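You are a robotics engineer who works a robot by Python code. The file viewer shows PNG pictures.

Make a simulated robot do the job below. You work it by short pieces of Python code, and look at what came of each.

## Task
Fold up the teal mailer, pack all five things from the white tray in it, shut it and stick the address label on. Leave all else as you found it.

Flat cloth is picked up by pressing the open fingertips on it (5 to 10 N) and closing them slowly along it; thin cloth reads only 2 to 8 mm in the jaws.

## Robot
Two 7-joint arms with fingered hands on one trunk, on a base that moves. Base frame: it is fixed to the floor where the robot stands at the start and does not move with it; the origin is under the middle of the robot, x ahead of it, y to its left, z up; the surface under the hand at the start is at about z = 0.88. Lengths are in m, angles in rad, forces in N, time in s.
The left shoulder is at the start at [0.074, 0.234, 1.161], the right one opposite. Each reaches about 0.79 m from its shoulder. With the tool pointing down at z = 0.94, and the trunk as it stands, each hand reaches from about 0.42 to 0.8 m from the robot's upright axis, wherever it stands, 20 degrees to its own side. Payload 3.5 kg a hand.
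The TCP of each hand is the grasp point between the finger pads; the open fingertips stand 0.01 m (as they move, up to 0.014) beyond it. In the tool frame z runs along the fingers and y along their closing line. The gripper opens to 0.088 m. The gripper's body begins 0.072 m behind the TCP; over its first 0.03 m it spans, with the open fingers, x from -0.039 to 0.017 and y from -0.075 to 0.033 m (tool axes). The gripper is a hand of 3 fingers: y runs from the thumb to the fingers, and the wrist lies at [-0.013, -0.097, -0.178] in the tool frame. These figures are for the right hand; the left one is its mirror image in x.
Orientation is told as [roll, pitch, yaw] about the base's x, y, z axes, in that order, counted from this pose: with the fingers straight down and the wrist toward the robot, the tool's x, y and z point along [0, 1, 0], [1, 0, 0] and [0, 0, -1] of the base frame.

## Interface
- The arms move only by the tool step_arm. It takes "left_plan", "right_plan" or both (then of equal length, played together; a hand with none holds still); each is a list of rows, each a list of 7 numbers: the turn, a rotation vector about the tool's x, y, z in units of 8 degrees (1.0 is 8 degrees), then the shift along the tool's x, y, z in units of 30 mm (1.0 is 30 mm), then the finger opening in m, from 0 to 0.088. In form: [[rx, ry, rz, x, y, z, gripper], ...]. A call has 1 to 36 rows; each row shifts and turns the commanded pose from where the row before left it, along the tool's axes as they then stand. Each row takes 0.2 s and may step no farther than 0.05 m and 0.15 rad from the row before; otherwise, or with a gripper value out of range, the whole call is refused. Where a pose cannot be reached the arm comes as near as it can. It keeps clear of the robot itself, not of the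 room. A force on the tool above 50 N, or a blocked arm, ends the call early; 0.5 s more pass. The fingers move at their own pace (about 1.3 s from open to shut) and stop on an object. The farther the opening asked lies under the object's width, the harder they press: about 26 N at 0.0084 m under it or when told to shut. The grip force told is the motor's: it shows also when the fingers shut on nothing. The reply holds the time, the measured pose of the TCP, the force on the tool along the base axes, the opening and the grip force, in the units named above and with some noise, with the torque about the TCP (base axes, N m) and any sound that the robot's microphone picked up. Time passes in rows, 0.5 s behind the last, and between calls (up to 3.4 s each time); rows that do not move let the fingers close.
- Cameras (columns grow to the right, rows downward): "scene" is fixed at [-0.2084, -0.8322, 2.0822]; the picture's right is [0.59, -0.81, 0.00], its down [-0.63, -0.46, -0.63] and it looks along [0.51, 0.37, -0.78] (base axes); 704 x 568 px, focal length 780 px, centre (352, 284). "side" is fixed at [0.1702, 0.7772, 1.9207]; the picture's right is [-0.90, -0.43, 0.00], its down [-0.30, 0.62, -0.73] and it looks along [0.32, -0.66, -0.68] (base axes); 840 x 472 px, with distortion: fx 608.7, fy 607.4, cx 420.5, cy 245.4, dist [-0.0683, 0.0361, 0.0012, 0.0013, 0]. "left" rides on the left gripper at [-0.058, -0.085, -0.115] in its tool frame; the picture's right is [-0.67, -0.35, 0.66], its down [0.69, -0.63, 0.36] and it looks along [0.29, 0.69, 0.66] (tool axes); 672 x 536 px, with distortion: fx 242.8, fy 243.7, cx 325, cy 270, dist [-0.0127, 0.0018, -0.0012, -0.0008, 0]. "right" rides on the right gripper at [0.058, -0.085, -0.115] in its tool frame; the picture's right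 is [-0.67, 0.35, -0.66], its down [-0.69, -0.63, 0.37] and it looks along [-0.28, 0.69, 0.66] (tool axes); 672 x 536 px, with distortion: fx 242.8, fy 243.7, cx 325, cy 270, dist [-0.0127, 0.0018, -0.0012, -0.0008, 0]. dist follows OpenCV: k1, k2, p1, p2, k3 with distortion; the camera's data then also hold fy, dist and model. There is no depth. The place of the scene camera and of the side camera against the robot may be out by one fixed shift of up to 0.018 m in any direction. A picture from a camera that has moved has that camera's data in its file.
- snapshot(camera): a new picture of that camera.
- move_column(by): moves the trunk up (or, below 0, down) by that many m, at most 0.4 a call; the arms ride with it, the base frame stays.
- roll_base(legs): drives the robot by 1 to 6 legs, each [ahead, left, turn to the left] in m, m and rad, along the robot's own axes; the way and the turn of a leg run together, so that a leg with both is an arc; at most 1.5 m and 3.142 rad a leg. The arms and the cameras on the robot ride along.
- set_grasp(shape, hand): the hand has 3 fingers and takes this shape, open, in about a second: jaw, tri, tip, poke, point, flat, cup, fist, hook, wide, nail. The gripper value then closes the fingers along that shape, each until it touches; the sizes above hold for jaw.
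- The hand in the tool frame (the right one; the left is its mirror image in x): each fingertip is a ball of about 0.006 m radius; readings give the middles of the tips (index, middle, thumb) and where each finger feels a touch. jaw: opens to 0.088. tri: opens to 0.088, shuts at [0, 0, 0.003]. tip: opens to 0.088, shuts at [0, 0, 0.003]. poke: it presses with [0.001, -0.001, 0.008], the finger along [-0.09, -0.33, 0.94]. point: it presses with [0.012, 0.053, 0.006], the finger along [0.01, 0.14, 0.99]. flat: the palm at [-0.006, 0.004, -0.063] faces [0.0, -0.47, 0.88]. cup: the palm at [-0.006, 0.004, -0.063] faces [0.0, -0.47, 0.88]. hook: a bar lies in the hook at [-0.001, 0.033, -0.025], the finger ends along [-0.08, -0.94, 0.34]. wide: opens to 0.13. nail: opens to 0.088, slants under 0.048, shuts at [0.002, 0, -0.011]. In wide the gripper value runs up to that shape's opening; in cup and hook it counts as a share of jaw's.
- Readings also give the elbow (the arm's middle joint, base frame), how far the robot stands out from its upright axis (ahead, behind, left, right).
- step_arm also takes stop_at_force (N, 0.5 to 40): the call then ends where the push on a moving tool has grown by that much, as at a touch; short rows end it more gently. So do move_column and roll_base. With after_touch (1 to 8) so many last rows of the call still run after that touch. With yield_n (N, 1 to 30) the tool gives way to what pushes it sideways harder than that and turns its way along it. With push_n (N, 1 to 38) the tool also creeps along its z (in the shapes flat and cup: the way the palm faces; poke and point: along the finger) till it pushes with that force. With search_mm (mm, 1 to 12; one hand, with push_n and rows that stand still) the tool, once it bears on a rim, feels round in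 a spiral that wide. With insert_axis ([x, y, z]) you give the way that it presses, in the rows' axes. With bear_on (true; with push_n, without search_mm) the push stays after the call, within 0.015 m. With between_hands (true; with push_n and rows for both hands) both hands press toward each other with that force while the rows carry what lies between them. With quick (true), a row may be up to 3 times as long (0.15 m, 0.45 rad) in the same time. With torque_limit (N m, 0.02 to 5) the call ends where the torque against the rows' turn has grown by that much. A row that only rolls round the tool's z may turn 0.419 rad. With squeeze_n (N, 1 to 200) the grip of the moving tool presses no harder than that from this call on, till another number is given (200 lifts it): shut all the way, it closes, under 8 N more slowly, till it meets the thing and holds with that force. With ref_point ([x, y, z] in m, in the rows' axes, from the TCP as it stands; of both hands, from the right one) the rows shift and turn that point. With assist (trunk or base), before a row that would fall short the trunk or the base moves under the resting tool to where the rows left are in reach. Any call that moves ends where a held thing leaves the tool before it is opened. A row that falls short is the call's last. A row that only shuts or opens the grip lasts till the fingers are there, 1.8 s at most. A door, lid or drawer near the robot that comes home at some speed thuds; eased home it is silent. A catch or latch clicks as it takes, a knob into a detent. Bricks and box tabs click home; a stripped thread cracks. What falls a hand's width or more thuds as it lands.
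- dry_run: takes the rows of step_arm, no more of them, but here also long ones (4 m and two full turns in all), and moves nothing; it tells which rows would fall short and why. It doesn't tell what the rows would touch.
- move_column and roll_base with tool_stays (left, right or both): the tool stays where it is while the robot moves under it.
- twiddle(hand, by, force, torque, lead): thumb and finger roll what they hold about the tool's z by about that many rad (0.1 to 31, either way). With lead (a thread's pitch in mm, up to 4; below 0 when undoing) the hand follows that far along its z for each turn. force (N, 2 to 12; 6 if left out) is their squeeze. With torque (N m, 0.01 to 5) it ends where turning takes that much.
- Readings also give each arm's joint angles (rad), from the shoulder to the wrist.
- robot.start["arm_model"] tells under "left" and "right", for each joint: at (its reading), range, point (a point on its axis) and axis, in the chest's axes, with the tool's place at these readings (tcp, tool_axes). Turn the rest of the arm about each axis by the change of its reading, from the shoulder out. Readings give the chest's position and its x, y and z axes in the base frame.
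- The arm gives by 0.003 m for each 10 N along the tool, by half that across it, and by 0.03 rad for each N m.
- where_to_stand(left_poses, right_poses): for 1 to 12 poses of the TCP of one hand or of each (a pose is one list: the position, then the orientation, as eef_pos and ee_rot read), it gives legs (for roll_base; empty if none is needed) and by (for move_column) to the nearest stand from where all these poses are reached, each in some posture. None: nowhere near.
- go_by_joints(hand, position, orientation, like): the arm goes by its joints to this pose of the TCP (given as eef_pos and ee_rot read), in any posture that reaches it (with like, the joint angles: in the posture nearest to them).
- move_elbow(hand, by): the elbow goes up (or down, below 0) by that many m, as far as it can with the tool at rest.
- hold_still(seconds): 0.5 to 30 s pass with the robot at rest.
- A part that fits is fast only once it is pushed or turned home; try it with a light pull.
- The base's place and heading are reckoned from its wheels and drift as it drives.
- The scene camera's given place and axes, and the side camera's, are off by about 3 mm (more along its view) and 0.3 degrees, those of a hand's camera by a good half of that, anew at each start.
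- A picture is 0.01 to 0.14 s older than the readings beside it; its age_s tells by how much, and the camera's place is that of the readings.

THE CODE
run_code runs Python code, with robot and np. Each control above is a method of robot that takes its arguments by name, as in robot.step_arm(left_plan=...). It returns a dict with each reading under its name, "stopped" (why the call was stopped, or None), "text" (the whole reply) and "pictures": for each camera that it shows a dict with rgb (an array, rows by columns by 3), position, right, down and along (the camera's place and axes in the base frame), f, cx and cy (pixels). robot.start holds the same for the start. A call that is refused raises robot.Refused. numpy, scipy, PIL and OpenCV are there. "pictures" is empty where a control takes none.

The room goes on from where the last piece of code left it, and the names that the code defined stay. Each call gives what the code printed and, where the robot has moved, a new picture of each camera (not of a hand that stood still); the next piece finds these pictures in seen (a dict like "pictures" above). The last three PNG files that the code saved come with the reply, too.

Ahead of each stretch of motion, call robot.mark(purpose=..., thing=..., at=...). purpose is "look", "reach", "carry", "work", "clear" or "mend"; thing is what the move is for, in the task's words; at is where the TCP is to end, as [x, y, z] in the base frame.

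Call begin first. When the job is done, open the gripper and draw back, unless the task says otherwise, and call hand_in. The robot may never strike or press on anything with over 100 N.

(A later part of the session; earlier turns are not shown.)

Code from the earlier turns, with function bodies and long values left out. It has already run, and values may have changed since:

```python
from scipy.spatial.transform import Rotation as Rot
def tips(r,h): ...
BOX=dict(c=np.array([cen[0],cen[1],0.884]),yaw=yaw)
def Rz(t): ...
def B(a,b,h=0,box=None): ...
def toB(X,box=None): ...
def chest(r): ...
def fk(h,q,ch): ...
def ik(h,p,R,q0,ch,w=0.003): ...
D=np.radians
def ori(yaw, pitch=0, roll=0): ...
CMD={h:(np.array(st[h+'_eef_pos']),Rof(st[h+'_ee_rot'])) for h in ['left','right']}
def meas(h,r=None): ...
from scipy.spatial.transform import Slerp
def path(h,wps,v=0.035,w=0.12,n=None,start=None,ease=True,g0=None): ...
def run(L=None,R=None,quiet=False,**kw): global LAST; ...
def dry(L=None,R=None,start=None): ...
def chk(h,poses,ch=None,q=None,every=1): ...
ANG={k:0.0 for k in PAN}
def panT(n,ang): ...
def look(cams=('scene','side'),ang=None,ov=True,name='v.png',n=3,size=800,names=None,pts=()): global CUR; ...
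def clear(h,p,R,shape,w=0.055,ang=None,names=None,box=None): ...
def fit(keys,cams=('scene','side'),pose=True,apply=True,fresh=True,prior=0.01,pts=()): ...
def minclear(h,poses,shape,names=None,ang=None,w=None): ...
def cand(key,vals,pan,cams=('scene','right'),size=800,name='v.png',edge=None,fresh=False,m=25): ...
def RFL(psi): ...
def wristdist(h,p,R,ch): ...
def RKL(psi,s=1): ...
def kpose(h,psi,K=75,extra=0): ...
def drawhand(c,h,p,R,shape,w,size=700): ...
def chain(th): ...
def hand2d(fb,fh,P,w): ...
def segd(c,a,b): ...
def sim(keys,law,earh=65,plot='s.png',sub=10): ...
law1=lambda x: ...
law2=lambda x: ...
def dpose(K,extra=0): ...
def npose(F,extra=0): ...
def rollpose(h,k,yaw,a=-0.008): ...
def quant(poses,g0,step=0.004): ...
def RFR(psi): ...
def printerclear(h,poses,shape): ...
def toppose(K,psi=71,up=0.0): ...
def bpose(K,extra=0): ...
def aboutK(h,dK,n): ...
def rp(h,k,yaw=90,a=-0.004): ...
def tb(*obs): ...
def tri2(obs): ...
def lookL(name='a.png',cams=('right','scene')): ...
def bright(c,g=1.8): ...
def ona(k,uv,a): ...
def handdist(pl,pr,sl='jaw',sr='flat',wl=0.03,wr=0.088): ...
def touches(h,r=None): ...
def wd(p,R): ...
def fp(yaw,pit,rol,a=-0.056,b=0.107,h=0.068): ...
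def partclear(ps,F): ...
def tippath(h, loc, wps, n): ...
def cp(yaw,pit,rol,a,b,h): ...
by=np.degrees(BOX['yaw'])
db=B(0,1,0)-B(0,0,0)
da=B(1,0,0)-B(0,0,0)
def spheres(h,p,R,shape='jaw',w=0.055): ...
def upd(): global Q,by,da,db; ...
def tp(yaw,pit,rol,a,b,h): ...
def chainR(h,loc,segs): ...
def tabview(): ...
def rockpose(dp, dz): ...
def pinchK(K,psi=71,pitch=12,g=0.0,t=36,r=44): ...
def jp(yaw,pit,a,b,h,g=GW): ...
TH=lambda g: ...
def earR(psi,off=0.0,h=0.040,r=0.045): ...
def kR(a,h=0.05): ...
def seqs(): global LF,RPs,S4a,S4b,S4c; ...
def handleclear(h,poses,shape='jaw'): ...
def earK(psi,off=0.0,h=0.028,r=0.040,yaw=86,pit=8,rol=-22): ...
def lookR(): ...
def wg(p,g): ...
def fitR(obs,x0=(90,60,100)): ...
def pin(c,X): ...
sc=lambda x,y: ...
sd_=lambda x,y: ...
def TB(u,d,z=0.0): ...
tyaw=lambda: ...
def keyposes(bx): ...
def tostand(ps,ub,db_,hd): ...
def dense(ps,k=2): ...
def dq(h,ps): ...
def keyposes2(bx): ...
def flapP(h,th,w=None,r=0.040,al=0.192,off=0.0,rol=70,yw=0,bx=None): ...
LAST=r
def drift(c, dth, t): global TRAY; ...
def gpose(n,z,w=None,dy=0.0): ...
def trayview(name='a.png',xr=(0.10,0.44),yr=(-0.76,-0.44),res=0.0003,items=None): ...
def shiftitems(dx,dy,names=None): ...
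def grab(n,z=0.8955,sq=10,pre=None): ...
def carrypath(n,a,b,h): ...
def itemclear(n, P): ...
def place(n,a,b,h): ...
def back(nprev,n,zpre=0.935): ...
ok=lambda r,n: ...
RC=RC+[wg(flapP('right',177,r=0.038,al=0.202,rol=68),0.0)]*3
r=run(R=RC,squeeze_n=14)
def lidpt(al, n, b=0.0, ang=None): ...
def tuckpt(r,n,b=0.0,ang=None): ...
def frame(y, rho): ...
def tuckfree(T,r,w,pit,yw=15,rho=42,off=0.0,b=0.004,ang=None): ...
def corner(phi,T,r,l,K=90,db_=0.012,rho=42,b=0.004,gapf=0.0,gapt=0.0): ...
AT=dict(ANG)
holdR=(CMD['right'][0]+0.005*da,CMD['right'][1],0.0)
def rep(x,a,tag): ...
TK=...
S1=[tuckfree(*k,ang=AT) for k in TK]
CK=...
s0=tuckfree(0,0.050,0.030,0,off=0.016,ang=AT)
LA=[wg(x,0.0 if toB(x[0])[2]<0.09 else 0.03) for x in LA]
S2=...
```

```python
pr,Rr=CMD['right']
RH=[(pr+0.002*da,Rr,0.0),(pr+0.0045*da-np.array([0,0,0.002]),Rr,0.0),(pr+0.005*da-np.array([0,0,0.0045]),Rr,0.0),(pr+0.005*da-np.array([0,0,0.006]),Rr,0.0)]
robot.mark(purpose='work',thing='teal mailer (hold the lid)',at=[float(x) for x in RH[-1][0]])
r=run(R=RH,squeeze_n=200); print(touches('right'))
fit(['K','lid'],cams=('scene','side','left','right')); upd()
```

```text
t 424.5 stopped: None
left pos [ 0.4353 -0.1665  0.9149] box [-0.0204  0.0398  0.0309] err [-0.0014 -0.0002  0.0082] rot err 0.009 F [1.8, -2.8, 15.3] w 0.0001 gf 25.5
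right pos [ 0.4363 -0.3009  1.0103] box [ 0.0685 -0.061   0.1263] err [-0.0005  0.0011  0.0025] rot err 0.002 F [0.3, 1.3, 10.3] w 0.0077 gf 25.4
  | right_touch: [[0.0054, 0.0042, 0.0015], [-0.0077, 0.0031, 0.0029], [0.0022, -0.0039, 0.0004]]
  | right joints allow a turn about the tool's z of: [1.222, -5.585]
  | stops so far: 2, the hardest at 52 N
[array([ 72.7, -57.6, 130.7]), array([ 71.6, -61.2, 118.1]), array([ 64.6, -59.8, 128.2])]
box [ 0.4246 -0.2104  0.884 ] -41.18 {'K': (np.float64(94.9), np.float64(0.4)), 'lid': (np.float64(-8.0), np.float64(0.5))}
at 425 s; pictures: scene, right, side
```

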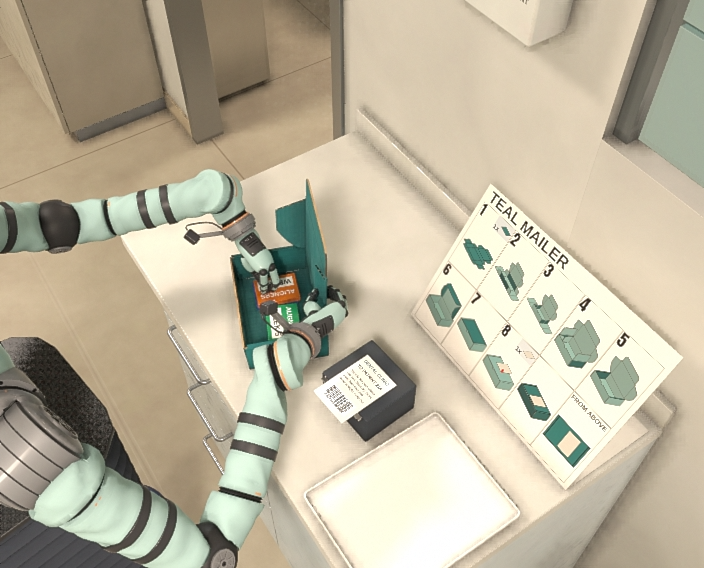

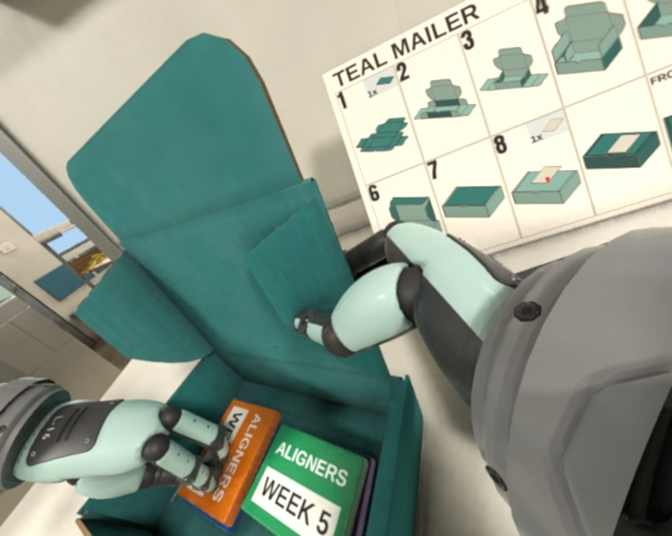

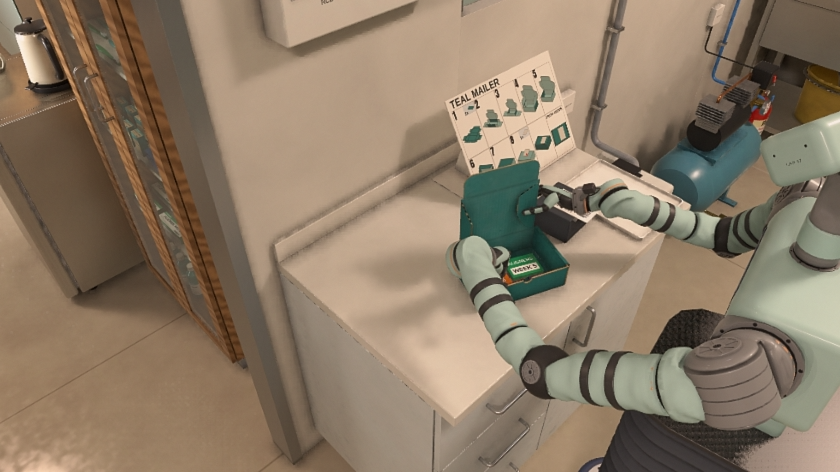

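```python
s0=tuckfree(0,0.048,0.030,0,off=0.014)
LA=path('left',[(B(-0.030,0.040,0.10),ori(by-40,8,-8),0.0),(B(-0.02,0.03,0.22),ori(by-10,4,-28),0.03),(B(0.035,0.02,0.284),s0[1],0.03),(s0[0]+np.array([0,0,0.032]),s0[1],0.03),s0],v=0.034,w=0.12,start=meas('left'),g0=0.0)
LA=[wg(x,0.0 if toB(x[0])[2]<0.09 else 0.03) for x in LA]
print(minclear('left',LA,'jaw',names=['tuck','lid','dL','F']),toB(s0[0]))
d=dry(L=LA)
if 'every row' in d['text']:
    robot.mark(purpose='reach',thing='teal mailer (tuck of the lid)',at=[float(x) for x in LA[-1][0]])
    r=run(L=LA); print(touches('left'),r['left_joint angles'])
    fit(['K','lid','tuck'],cams=('scene','side','left','right')); upd()
    look(('side','left'),names=['lid','dR','dL','tuck','K','oR'])
```

```text
(7.6, 'tuck', 'sphere', 26, 'row', 17) [0.1172 0.0107 0.2533]
every row is in reach
left fingertips at the last pose, as now bent (base frame): [[0.514, -0.282, 1.14], [0.522, -0.274, 1.131], [0.522, -0.279, 1.138]]
t 428.6 stopped: None
left pos [ 0.5182 -0.2776  1.1375] box [0.1147 0.011  0.2535] err [-0.0017  0.0019  0.0002] rot err 0.004 F [-0.5, 0.1, 0.1] w 0.0301 gf 0.1
right pos [ 0.4368 -0.3013  1.0104] box [ 0.069  -0.0604  0.1264] err [-0.      0.0007  0.0026] rot err 0.004 F [-1.2, 0.5, 9.4] w 0.0071 gf 25.4
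  | right_touch: [[0.0058, 0.0036, 0.0021], [-0.0096, 0.0029, 0.0012], [0.0007, -0.0051, 0.0018]]
  | left joints allow a turn about the tool's z of: [0.524, -0.698]
  | stops so far: 2, the hardest at 52 N
[] [1.415, 0.134, -0.49, 0.792, 1.426, -1.192, 0.934]
box [ 0.4281 -0.2112  0.884 ] -42.12 {'K': (np.float64(97.2), np.float64(0.3)), 'lid': (np.float64(-11.2), np.float64(0.4)), 'tuck': (np.float64(4.3), np.float64(0.6))}
at 429 s; pictures: scene, left, side, v.png
```

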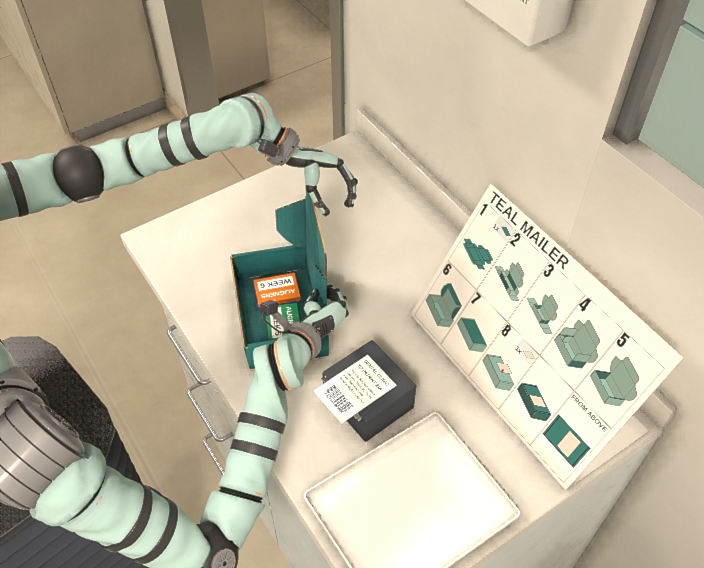

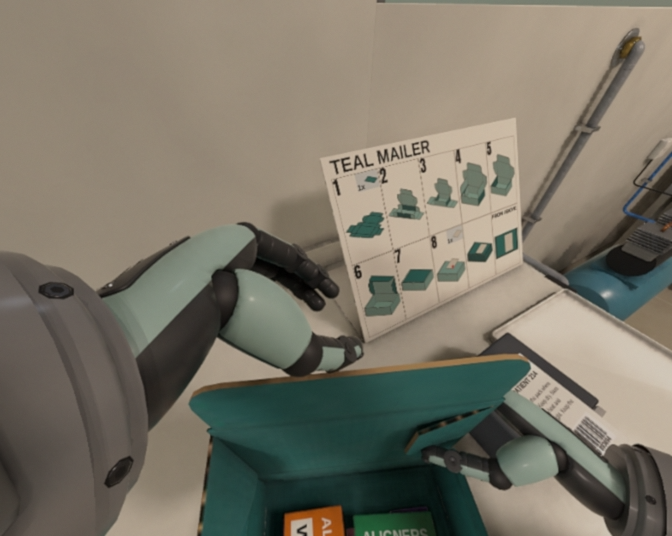

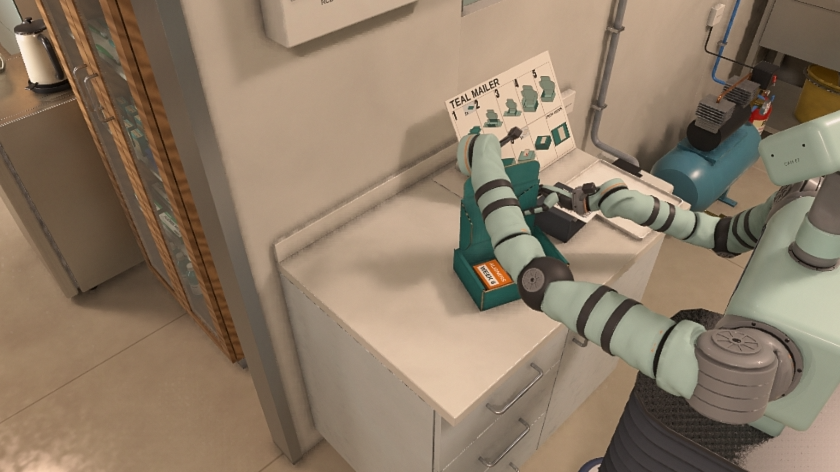

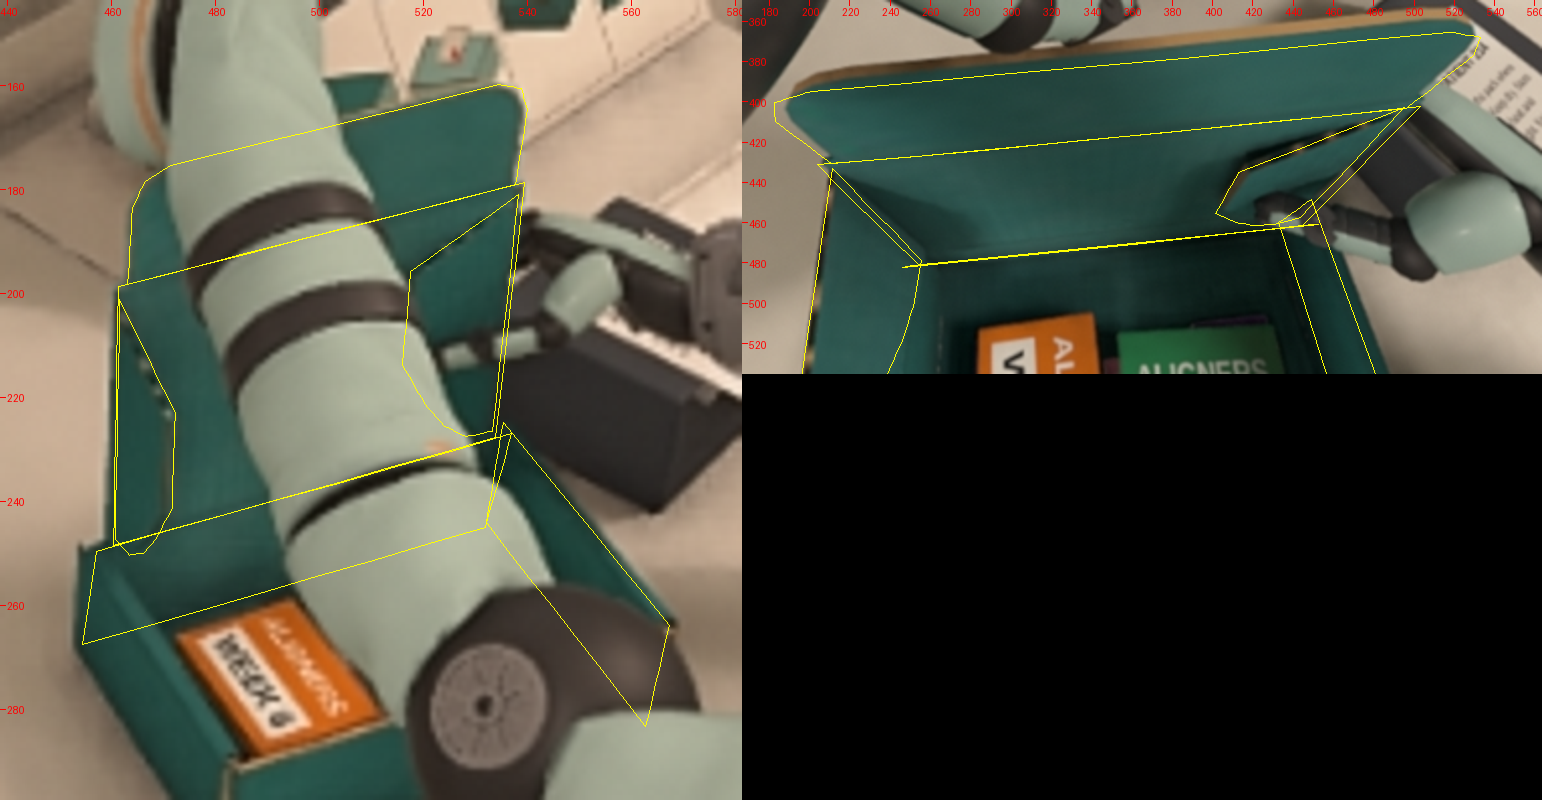

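```python
BOX.update(c=np.array([0.426,-0.2107,0.884]),yaw=D(-41.5)); upd(); ANG.update(K=96,lid=-9.5,tuck=1)
S1=[]
for (T,r_,w,pit,k_,l_) in ((0,0.048,0.030,0,96,-9.5),(9,0.048,0.030,0,95,-7.5),(20,0.047,0.030,-1,94,-5.5),(32,0.046,0.036,-2,93,-3.5),(45,0.045,0.042,-4,92,-2)):
    a=dict(ANG); a.update(K=k_,lid=l_); S1.append(tuckfree(T,r_,w,pit,ang=a))
robot.mark(purpose='work',thing='teal mailer (fold the tuck)',at=[float(x) for x in corner(4,104,0.040,0.016)[0][0]])
r=run(L=S1); print(touches('left'),touches('right'))
ANG.update(K=92,lid=-2,tuck=40)
fit(['K','lid','tuck'],cams=('scene','side','left','right')); upd()
look(('scene','right'),names=['lid','dR','dL','tuck','K','oR'])
```

```text
t 430.1 stopped: None
left pos [ 0.4846 -0.2452  1.1292] box [0.0667 0.013  0.2452] err [-0.0006  0.0015  0.0028] rot err 0.006 F [0.5, -0.1, 2.2] w 0.0439 gf 0.0
right pos [ 0.4352 -0.3005  1.0095] box [ 0.0664 -0.0612  0.1255] err [-0.0016  0.0015  0.0017] rot err 0.006 F [-3.4, 3.6, 8.9] w 0.007 gf 25.9
  | left_touch: [-, -, [0.0038, -0.0399, -0.0107]]
  | right_touch: [[0.0052, 0.0, 0.0012], [-0.0108, 0.0043, 0.0028], [-0.003, -0.0061, 0.001]]
  | left joints allow a turn about the tool's z of: [1.047, -1.047]
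  | stops so far: 2, the hardest at 52 N
[None, None, array([ 26.2,  12.3, 253.7])] [array([ 66.4, -58.1, 129.9]), array([ 70.7, -62.5, 114.4]), array([ 60.3, -61.4, 122.4])]
box [ 0.4306 -0.2196  0.884 ] -36.5 {'K': (np.float64(91.6), np.float64(0.3)), 'lid': (np.float64(12.3), np.float64(0.4)), 'tuck': (np.float64(13.8), np.float64(0.5))}
at 430 s; pictures: scene, left, side, v.png
```

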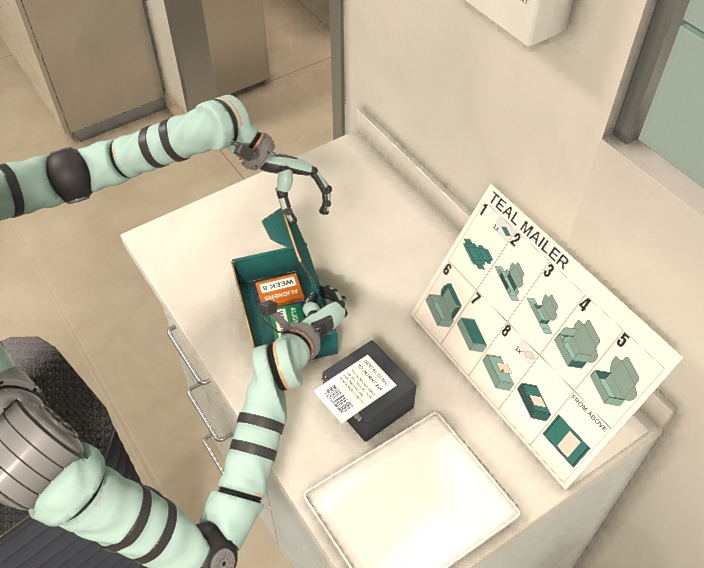

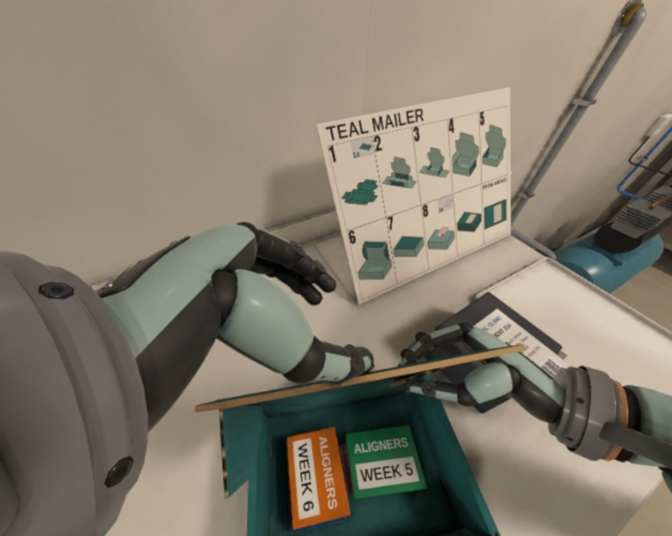

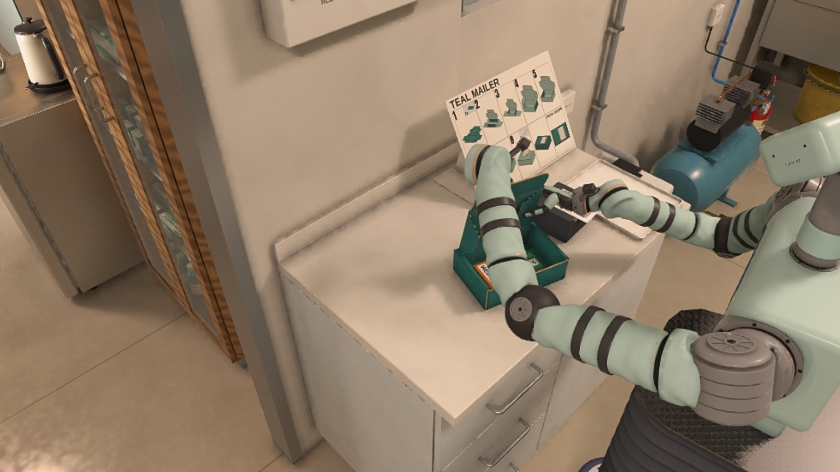

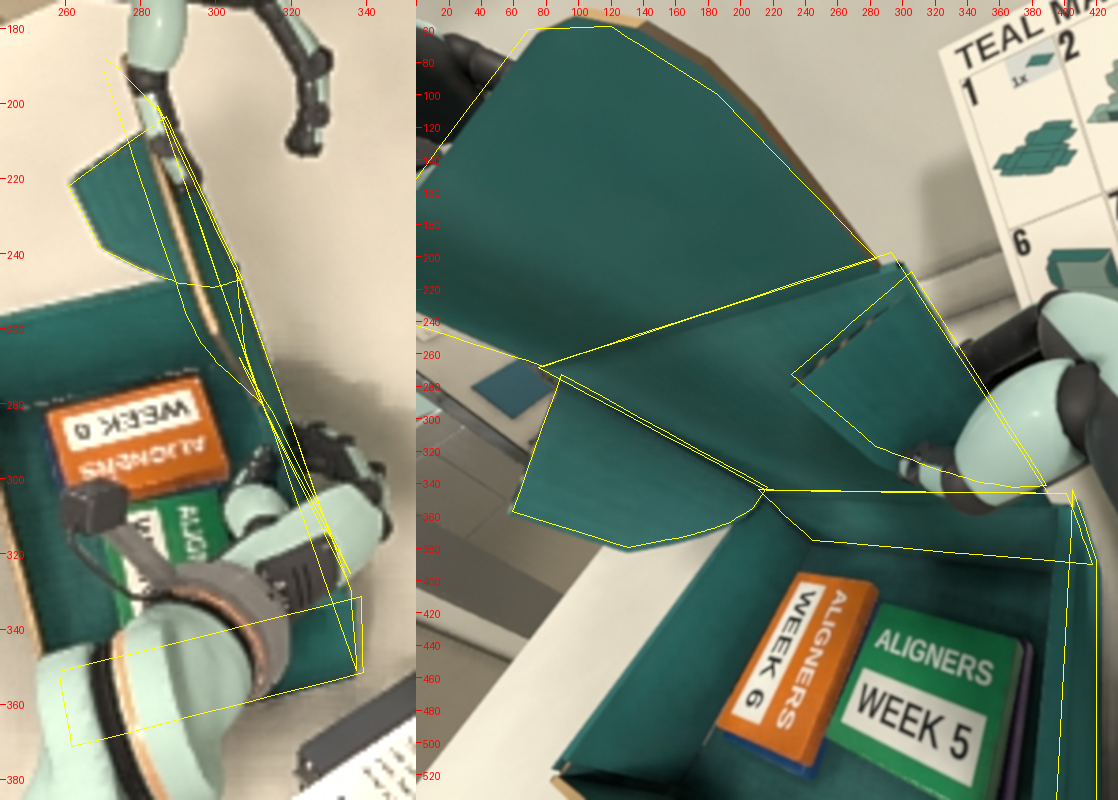

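```python
ANG.update(tuck=9)
fit(['K','lid','tuck'],cams=('scene','side','left','right')); upd()
pr,Rr=CMD['right']; print(toB(meas('right')[0]),toB(pr),toB(meas('left')[0]))
prb=toB(pr); Rn=ori(by,0,68); Sl=Slerp([0,1],Rot.from_matrix([Rr,Rn])); tgt=B(0.0715,prb[1],prb[2]-0.001)
AV=dict(ANG); AV.update(K=90.5,lid=-2.5,tuck=0)
def tk(T,r_,w,pit,off=0.0,ang=None): return tuckfree(T,r_,w,pit,yw=22,rho=40,off=off,b=-0.030,ang=ang or AV)
s0=tk(3,0.049,0.024,4,off=0.009)
pl,Rl=CMD['left']
LA=path('left',[(pl+0.020*da-0.008*db+np.array([0,0,0.006]),Rl,0.024),s0],n=8,g0=0.024); LA=[wg(x,0.024) for x in LA]
ts=[0,0.08,0.25,0.45,0.65,0.85,1,1]; RA=[(pr+(tgt-pr)*t,Sl(t).as_matrix(),0.0) for t in ts]
TK=[(4,0.049,0.024,4),(14,0.048,0.024,3),(26,0.046,0.030,1),(39,0.044,0.036,-2),(53,0.042,0.042,-5),(67,0.041,0.048,-8),(81,0.040,0.048,-11),(94,0.040,0.048,-13)]
S1=[tk(*k) for k in TK]; holdR=RA[-1]
for k,x in zip(TK,S1):
    a=dict(AV); a['tuck']=k[0]; rep(x,a,'T%d'%k[0])
d=dry(L=LA+S1,R=RA); q=chk('left',LA+S1,every=3)
```

```text
box [ 0.4308 -0.2198  0.884 ] -36.54 {'K': (np.float64(91.3), np.float64(0.3)), 'lid': (np.float64(13.1), np.float64(0.4)), 'tuck': (np.float64(11.4), np.float64(0.5))}
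[ 0.0516 -0.0623  0.1255] [ 0.0538 -0.0625  0.1238] [0.0584 0.0116 0.2452]
T4 [ 97. -22. 257.] 0.024 pitch 4.0 {'tuck': (-5.6, 27)} 113.7
T14 [ 89. -22. 256.] 0.024 pitch 3.0 {'tuck': (-4.1, 27)} 114.3
T26 [ 83. -21. 252.] 0.03 pitch 1.0 {'tuck': (-1.5, 27)} 112.3
T39 [ 77. -20. 246.] 0.036 pitch -2.0 {'tuck': (-0.7, 28)} 107.2
T53 [ 72. -19. 237.] 0.042 pitch -5.0 {'tuck': (-0.7, 28)} 101.1
T67 [ 69. -18. 227.] 0.048 pitch -8.0 {'tuck': (-0.7, 28)} 94.0
T81 [ 65. -18. 217.] 0.048 pitch -11.0 {'lid': (5.8, 20), 'tuck': (-0.7, 28)} 83.4
T94 [ 62. -18. 207.] 0.048 pitch -13.0 {'lid': (3.1, 20), 'tuck': (-0.7, 28)} 74.6
every row is in reach
left fingertips at the last pose, as now bent (base frame): [[0.493, -0.282, 1.086], [0.495, -0.271, 1.078], [0.439, -0.265, 1.097]]
right fingertips at the last pose, as now bent (base frame): [[0.454, -0.312, 1.01], [0.455, -0.318, 0.997], [0.442, -0.307, 1.002]]
0 err 0.000 0.00 [ 1.32  0.21 -0.53  1.02  1.45 -1.33  1.12] elbow [0.289 0.106 1.167]
3 err 0.000 0.00 [ 1.38  0.14 -0.55  0.92  1.33 -1.22  1.14] elbow [0.285 0.083 1.181]
6 err 0.000 0.00 [ 1.37  0.12 -0.6   0.99  1.11 -1.13  1.33] elbow [0.281 0.076 1.175]
9 err 0.000 0.00 [ 1.32  0.15 -0.61  1.12  1.09 -1.21  1.44] elbow [0.283 0.09  1.162]
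12 err 0.000 0.00 [ 1.33  0.16 -0.61  1.1   1.21 -1.37  1.49] elbow [0.283 0.09  1.165]
15 err 0.000 0.00 [ 1.34  0.13 -0.62  1.    1.31 -1.46  1.49] elbow [0.281 0.08  1.167]
at 430 s; pictures: scene, side
```

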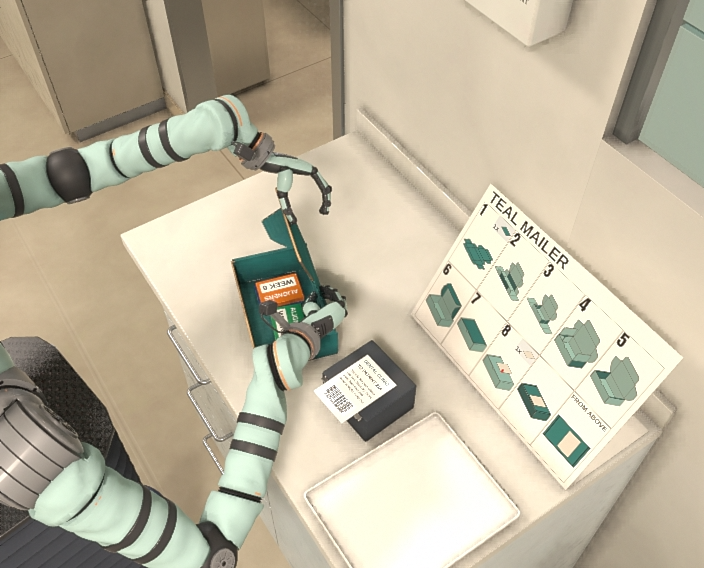

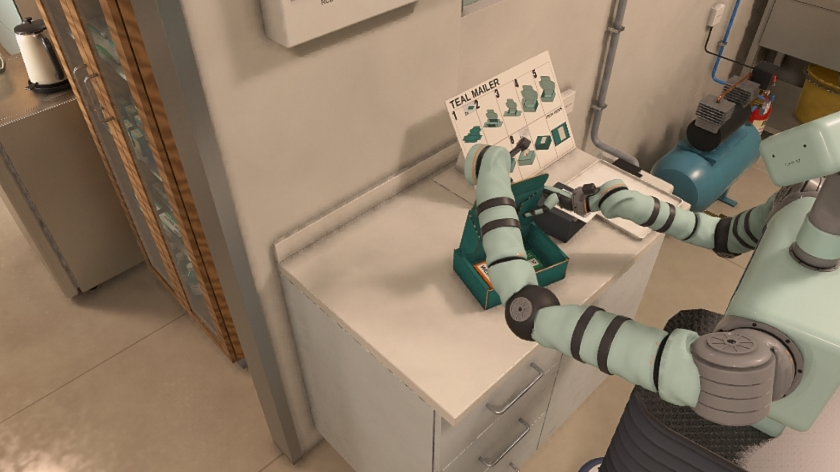

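```python
robot.mark(purpose='mend',thing='teal mailer (set the lid upright again for folding the tuck)',at=[float(x) for x in LA[-1][0]])
ts=[0,0.05,0.18,0.36,0.56,0.76,0.92,1,1]; RA=[(pr+(tgt-pr)*t,Sl(t).as_matrix(),0.0) for t in ts]
r=run(L=LA,R=RA); print(touches('left'),touches('right'))
ANG.update(K=90.5,lid=-2,tuck=4)
fit(['K','lid','tuck'],cams=('scene','side','left','right')); upd()
look(('scene','right'),names=['lid','dR','dL','tuck','K','oR'])
```

```text
t 432.2 stopped: None
left pos [ 0.4999 -0.3001  1.1423] box [ 0.1034 -0.0234  0.2583] err [-0.004   0.0013  0.0009] rot err 0.003 F [0.8, -0.1, 1.4] w 0.0225 gf 0.0
right pos [ 0.4504 -0.3136  1.0094] box [ 0.0716 -0.0637  0.1254] err [-0.0006 -0.001   0.0026] rot err 0.004 F [-2.8, 0.1, 8.9] w 0.0064 gf 26.0
  | left_touch: [-, -, [0.0048, -0.0295, -0.0103]]
  | right_touch: [[0.0064, 0.0025, 0.0019], [-0.007, 0.0016, 0.0017], [0.0002, -0.006, 0.002]]
  | left joints allow a turn about the tool's z of: [1.047, -0.873]
  | right joints allow a turn about the tool's z of: [1.396, -5.934]
  | stops so far: 2, the hardest at 52 N
[None, None, array([ 71.9, -24.8, 260.7])] [array([ 74.2, -59.6, 130.6]), array([ 73.2, -64.8, 118.3]), array([ 65.6, -61.8, 124.9])]
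box [ 0.4329 -0.2204  0.884 ] -37.12 {'K': (np.float64(90.7), np.float64(0.3)), 'lid': (np.float64(-1.8), np.float64(0.5)), 'tuck': (np.float64(4.8), np.float64(0.7))}
at 432 s; pictures: scene, right, left, side, v.png
```

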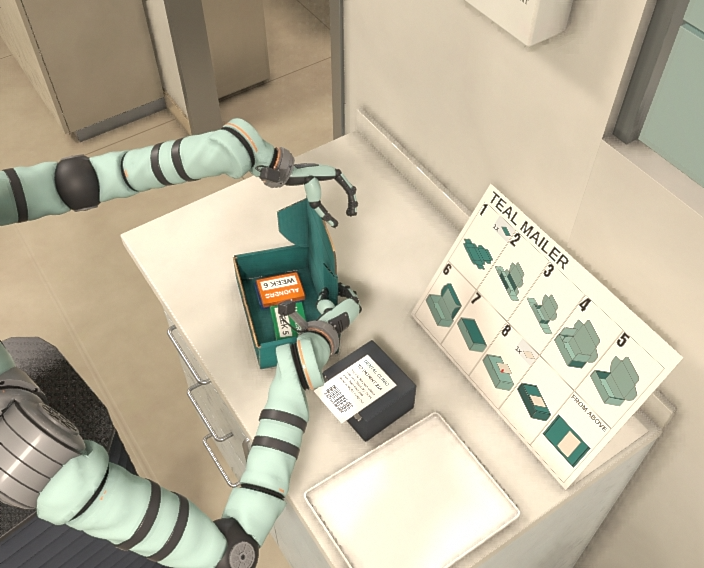

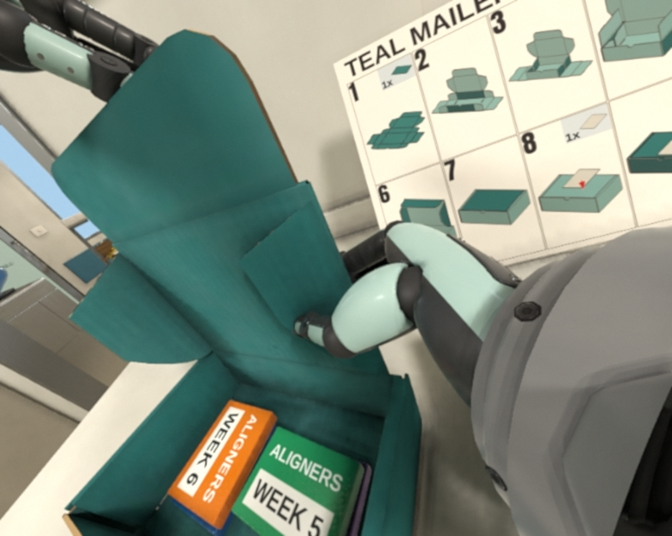

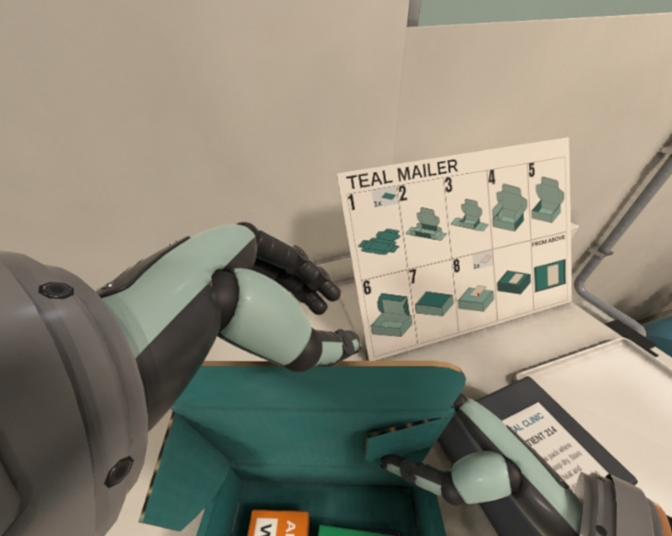

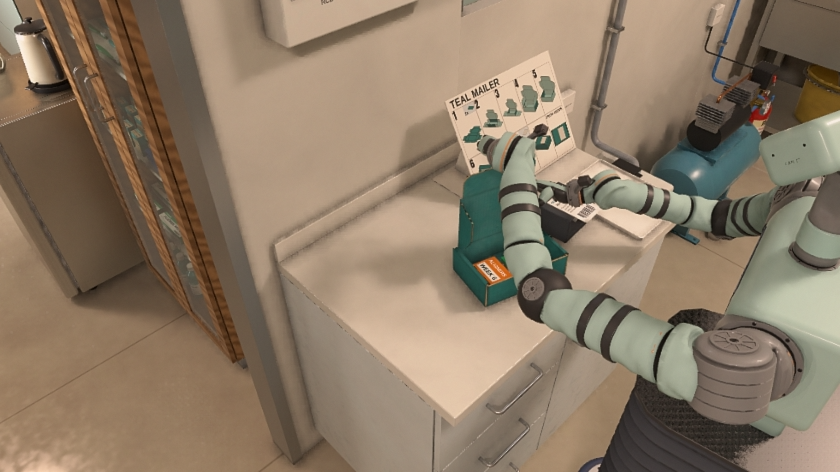

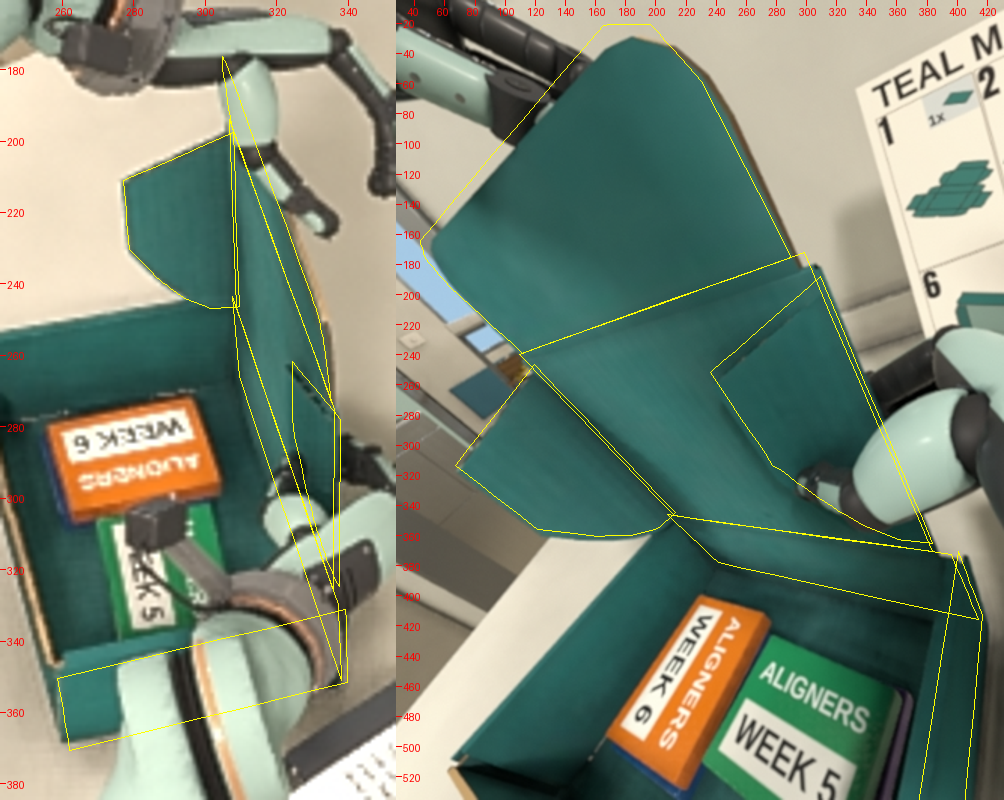

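```python
pr,Rr=CMD['right']; prb=toB(pr)
AV=dict(ANG); AV.update(K=89.5,lid=0.5,tuck=0)
RA=[(pr-np.array([0,0,z]),Rr,0.0) for z in (0.002,0.0038)]
TK=[(2,0.047,0.024,4),(12,0.046,0.024,3),(24,0.044,0.030,1),(37,0.042,0.036,-2),(50,0.040,0.042,-5)]
S1=[(CMD['left'][0],CMD['left'][1],0.024)]*2+[tk(*k) for k in TK]
robot.mark(purpose='work',thing='teal mailer (fold the tuck)',at=[float(x) for x in tk(94,0.04,0.048,-13)[0]])
r=run(L=S1,R=RA); print(touches('left'),touches('right'))
ANG.update(K=89,lid=4,tuck=40)
fit(['K','lid','tuck'],cams=('scene','side','left','right')); upd()
look(('scene','right'),names=['lid','dR','dL','tuck','K','oR'])
```

```text
t 434.1 stopped: None
left pos [ 0.4759 -0.2778  1.1216] box [ 0.0689 -0.0198  0.2376] err [-0.002   0.0001  0.0012] rot err 0.003 F [1.4, -0.5, 1.7] w 0.0448 gf 0.0
right pos [ 0.4499 -0.3126  1.0045] box [ 0.0692 -0.0633  0.1205] err [-0.0011 -0.      0.0015] rot err 0.002 F [-4.4, 0.8, 8.9] w 0.0068 gf 26.4
  | left_touch: [-, -, [0.0056, -0.0387, 0.0033]]
  | right_touch: [[0.0032, -0.0001, 0.0023], [-0.0103, 0.0043, 0.0033], [-0.0027, -0.0054, 0.0017]]
  | left joints allow a turn about the tool's z of: [1.396, -0.873]
  | right joints allow a turn about the tool's z of: [1.396, -5.76]
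  | stops so far: 2, the hardest at 52 N
[None, None, array([ 31.8, -32.3, 235.1])] [array([ 69.1, -59.9, 122.6]), array([ 73.5, -64. , 109.7]), array([ 63.8, -62.7, 117.4])]
box [ 0.4425 -0.2277  0.884 ] -36.97 {'K': (np.float64(87.1), np.float64(0.3)), 'lid': (np.float64(19.0), np.float64(0.3)), 'tuck': (np.float64(13.2), np.float64(0.6))}
at 434 s; pictures: scene, right, left, side, v.png
```

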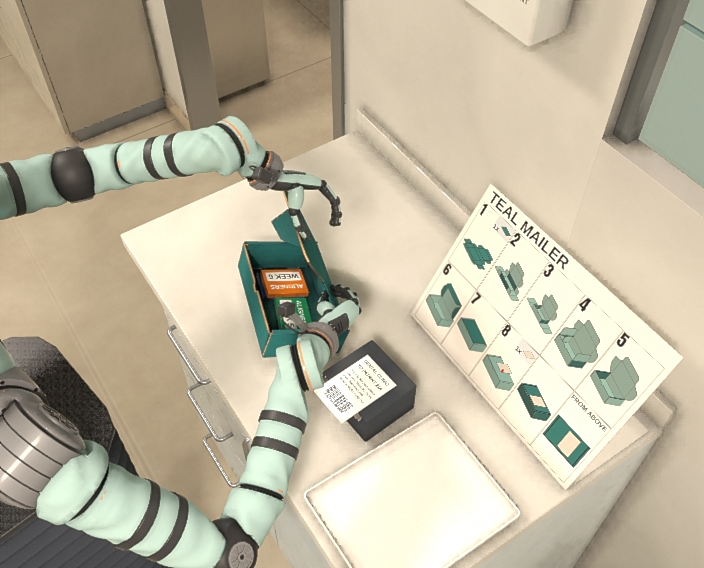

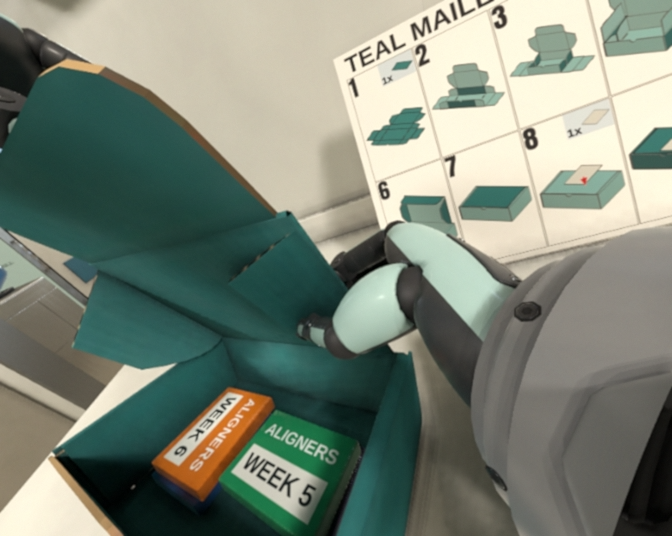

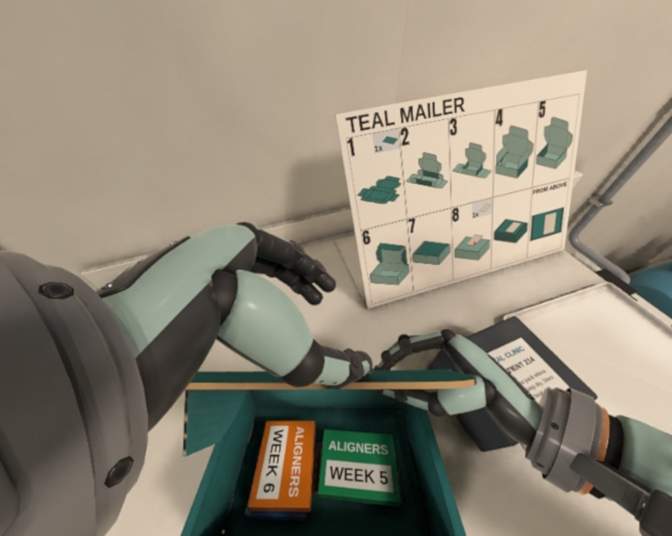

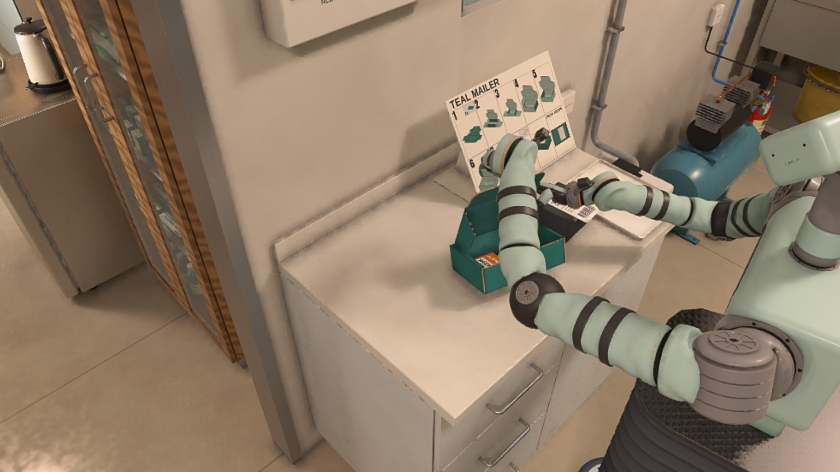

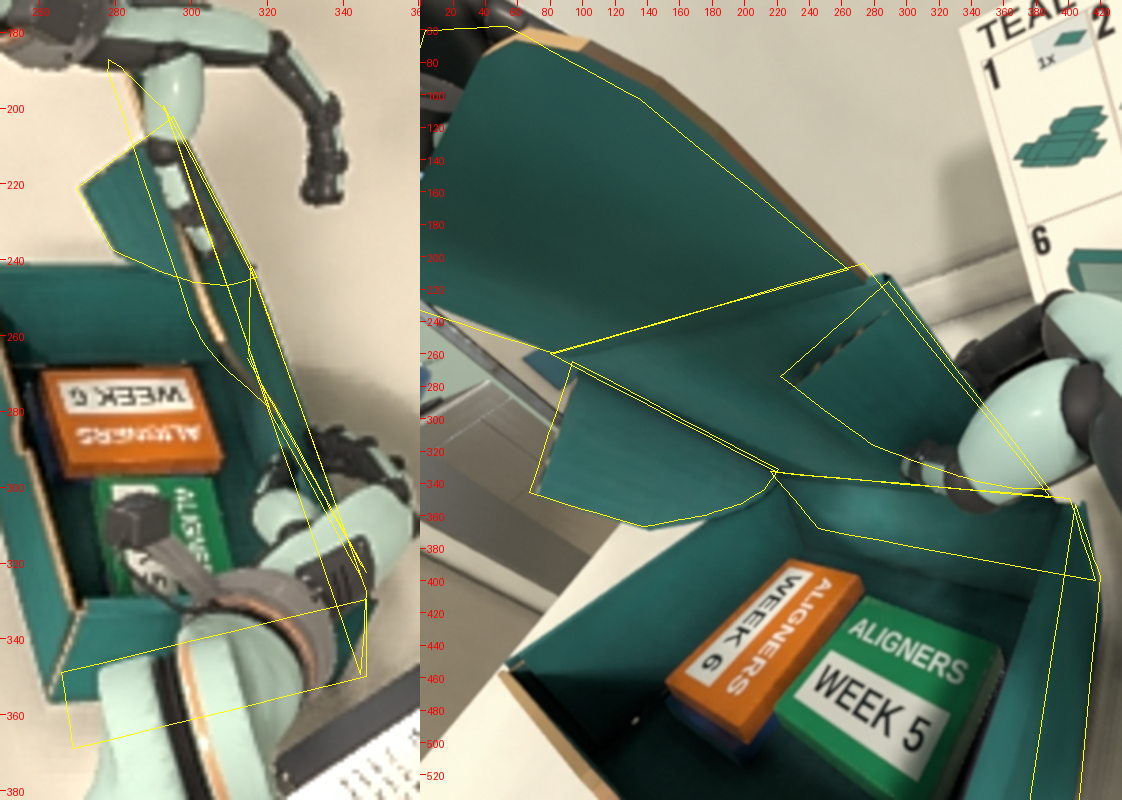

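```python
r=robot.hold_still(seconds=1.0); LAST=r; print(r['left_mean force'],r['right_mean force'],r['left_torque'],r['right_torque'])
BOX.update(c=np.array([0.4329,-0.2204,0.884]),yaw=D(-37.1)); upd(); ANG.update(K=89,lid=0,tuck=4)
pr,Rr=CMD['right']; pl,Rl=CMD['left']
RA=[(pr+np.array([0,0,z]),Rr,0.0) for z in (0.0007,0.0015,0.0025,0.0035,0.0045,0.0055,0.0065,0.007)]
def deep(T,lead,w,r=0.013,b=0.004,rho=20,up=0.0,ang=None):
    a=dict(ang or ANG); a['tuck']=T; P=tuckpt(r,0,b,a); pit=T+a['lid']+a['K']-90+lead
    R=frame(np.array([np.cos(D(pit)),0,np.sin(D(pit))]),rho); return (B(*P)+np.array([0,0,up])-R@np.array([0,0,0.0025]),R,w)
top=deep(3,2,0.034,up=0.066)
LA=[tk(*k) for k in ((42,0.042,0.042,-4),(32,0.044,0.042,-2),(22,0.047,0.034,0),(12,0.051,0.034,2))]
LA=LA+path('left',[tk(4,0.062,0.034,4,off=0.002),(top[0]+0.008*da,top[1],0.034),top],v=0.014,w=0.1,start=LA[-1][:2],g0=0.034)
for i,x in enumerate(LA): print(i,(toB(x[0])*1000).round(0),{k:v for k,v in clear('left',x[0],x[1],'jaw',x[2]).items() if v[0]<10})
d=dry(L=LA,R=RA)
if 'every row' in d['text']:
    robot.mark(purpose='mend',thing='teal mailer (let it settle flat)',at=[float(x) for x in LA[-1][0]])
    r=run(L=LA,R=RA); print(touches('left'),touches('right'))
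    fit(['K','lid','tuck'],cams=('scene','side','left','right')); upd()
    look(('scene','right'),names=['lid','dR','dL','tuck','K','oR','F'])
```

```text
[0.69, -0.91, 2.18] [-2.69, 0.91, 8.15] [0.02, 0.08, -0.02] [-0.06, -0.05, -0.01]
0 [ 74. -19. 242.] {'tuck': (7.0, 14)}
1 [ 79. -19. 248.] {'tuck': (9.0, 28)}
2 [ 82. -20. 254.] {'tuck': (2.4, 28)}
3 [ 89. -20. 259.] {'tuck': (-5.2, 28)}
4 [ 93. -20. 264.] {'tuck': (-8.1, 28)}
5 [ 98. -20. 271.] {'tuck': (-0.7, 28)}
6 [ 98. -18. 276.] {'tuck': (2.6, 28)}
7 [ 96. -15. 280.] {'tuck': (5.7, 28)}
8 [ 92. -10. 283.] {'tuck': (8.7, 28)}
9 [ 88.  -4. 285.] {}
10 [ 84.   2. 287.] {}
11 [ 79.   5. 287.] {}
12 [ 74.   5. 287.] {}
every row is in reach
left fingertips at the last pose, as now bent (base frame): [[0.512, -0.281, 1.172], [0.521, -0.271, 1.168], [0.472, -0.245, 1.168]]
right fingertips at the last pose, as now bent (base frame): [[0.454, -0.312, 1.013], [0.455, -0.318, 1.0], [0.442, -0.307, 1.005]]
t 438.6 stopped: None
left pos [ 0.4949 -0.2596  1.1719] box [0.0731 0.0061 0.2879] err [0.0001 0.0016 0.0011] rot err 0.007 F [0.0, -0.3, 0.7] w 0.0305 gf 0.1
right pos [ 0.4503 -0.3126  1.0087] box [ 0.0695 -0.063   0.1247] err [-0.0007 -0.     -0.0013] rot err 0.004 F [-0.6, -0.3, 5.1] w 0.0058 gf 25.7
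  | right_touch: [[0.0045, 0.0016, 0.0017], [-0.0072, 0.0024, 0.0026], [-0.0003, -0.006, 0.0019]]
  | left joints allow a turn about the tool's z of: [0.698, -0.873]
  | right joints allow a turn about the tool's z of: [1.396, -5.934]
  | stops so far: 2, the hardest at 52 N
[] [array([ 71.1, -59.8, 128.2]), array([ 71.9, -63.3, 117. ]), array([ 63.5, -61.5, 123.7])]
box [ 0.4353 -0.2217  0.884 ] -36.64 {'K': (np.float64(86.0), np.float64(0.3)), 'lid': (np.float64(9.1), np.float64(0.4)), 'tuck': (np.float64(4.5), np.float64(0.6))}
at 439 s; pictures: scene, right, left, side, v.png
```

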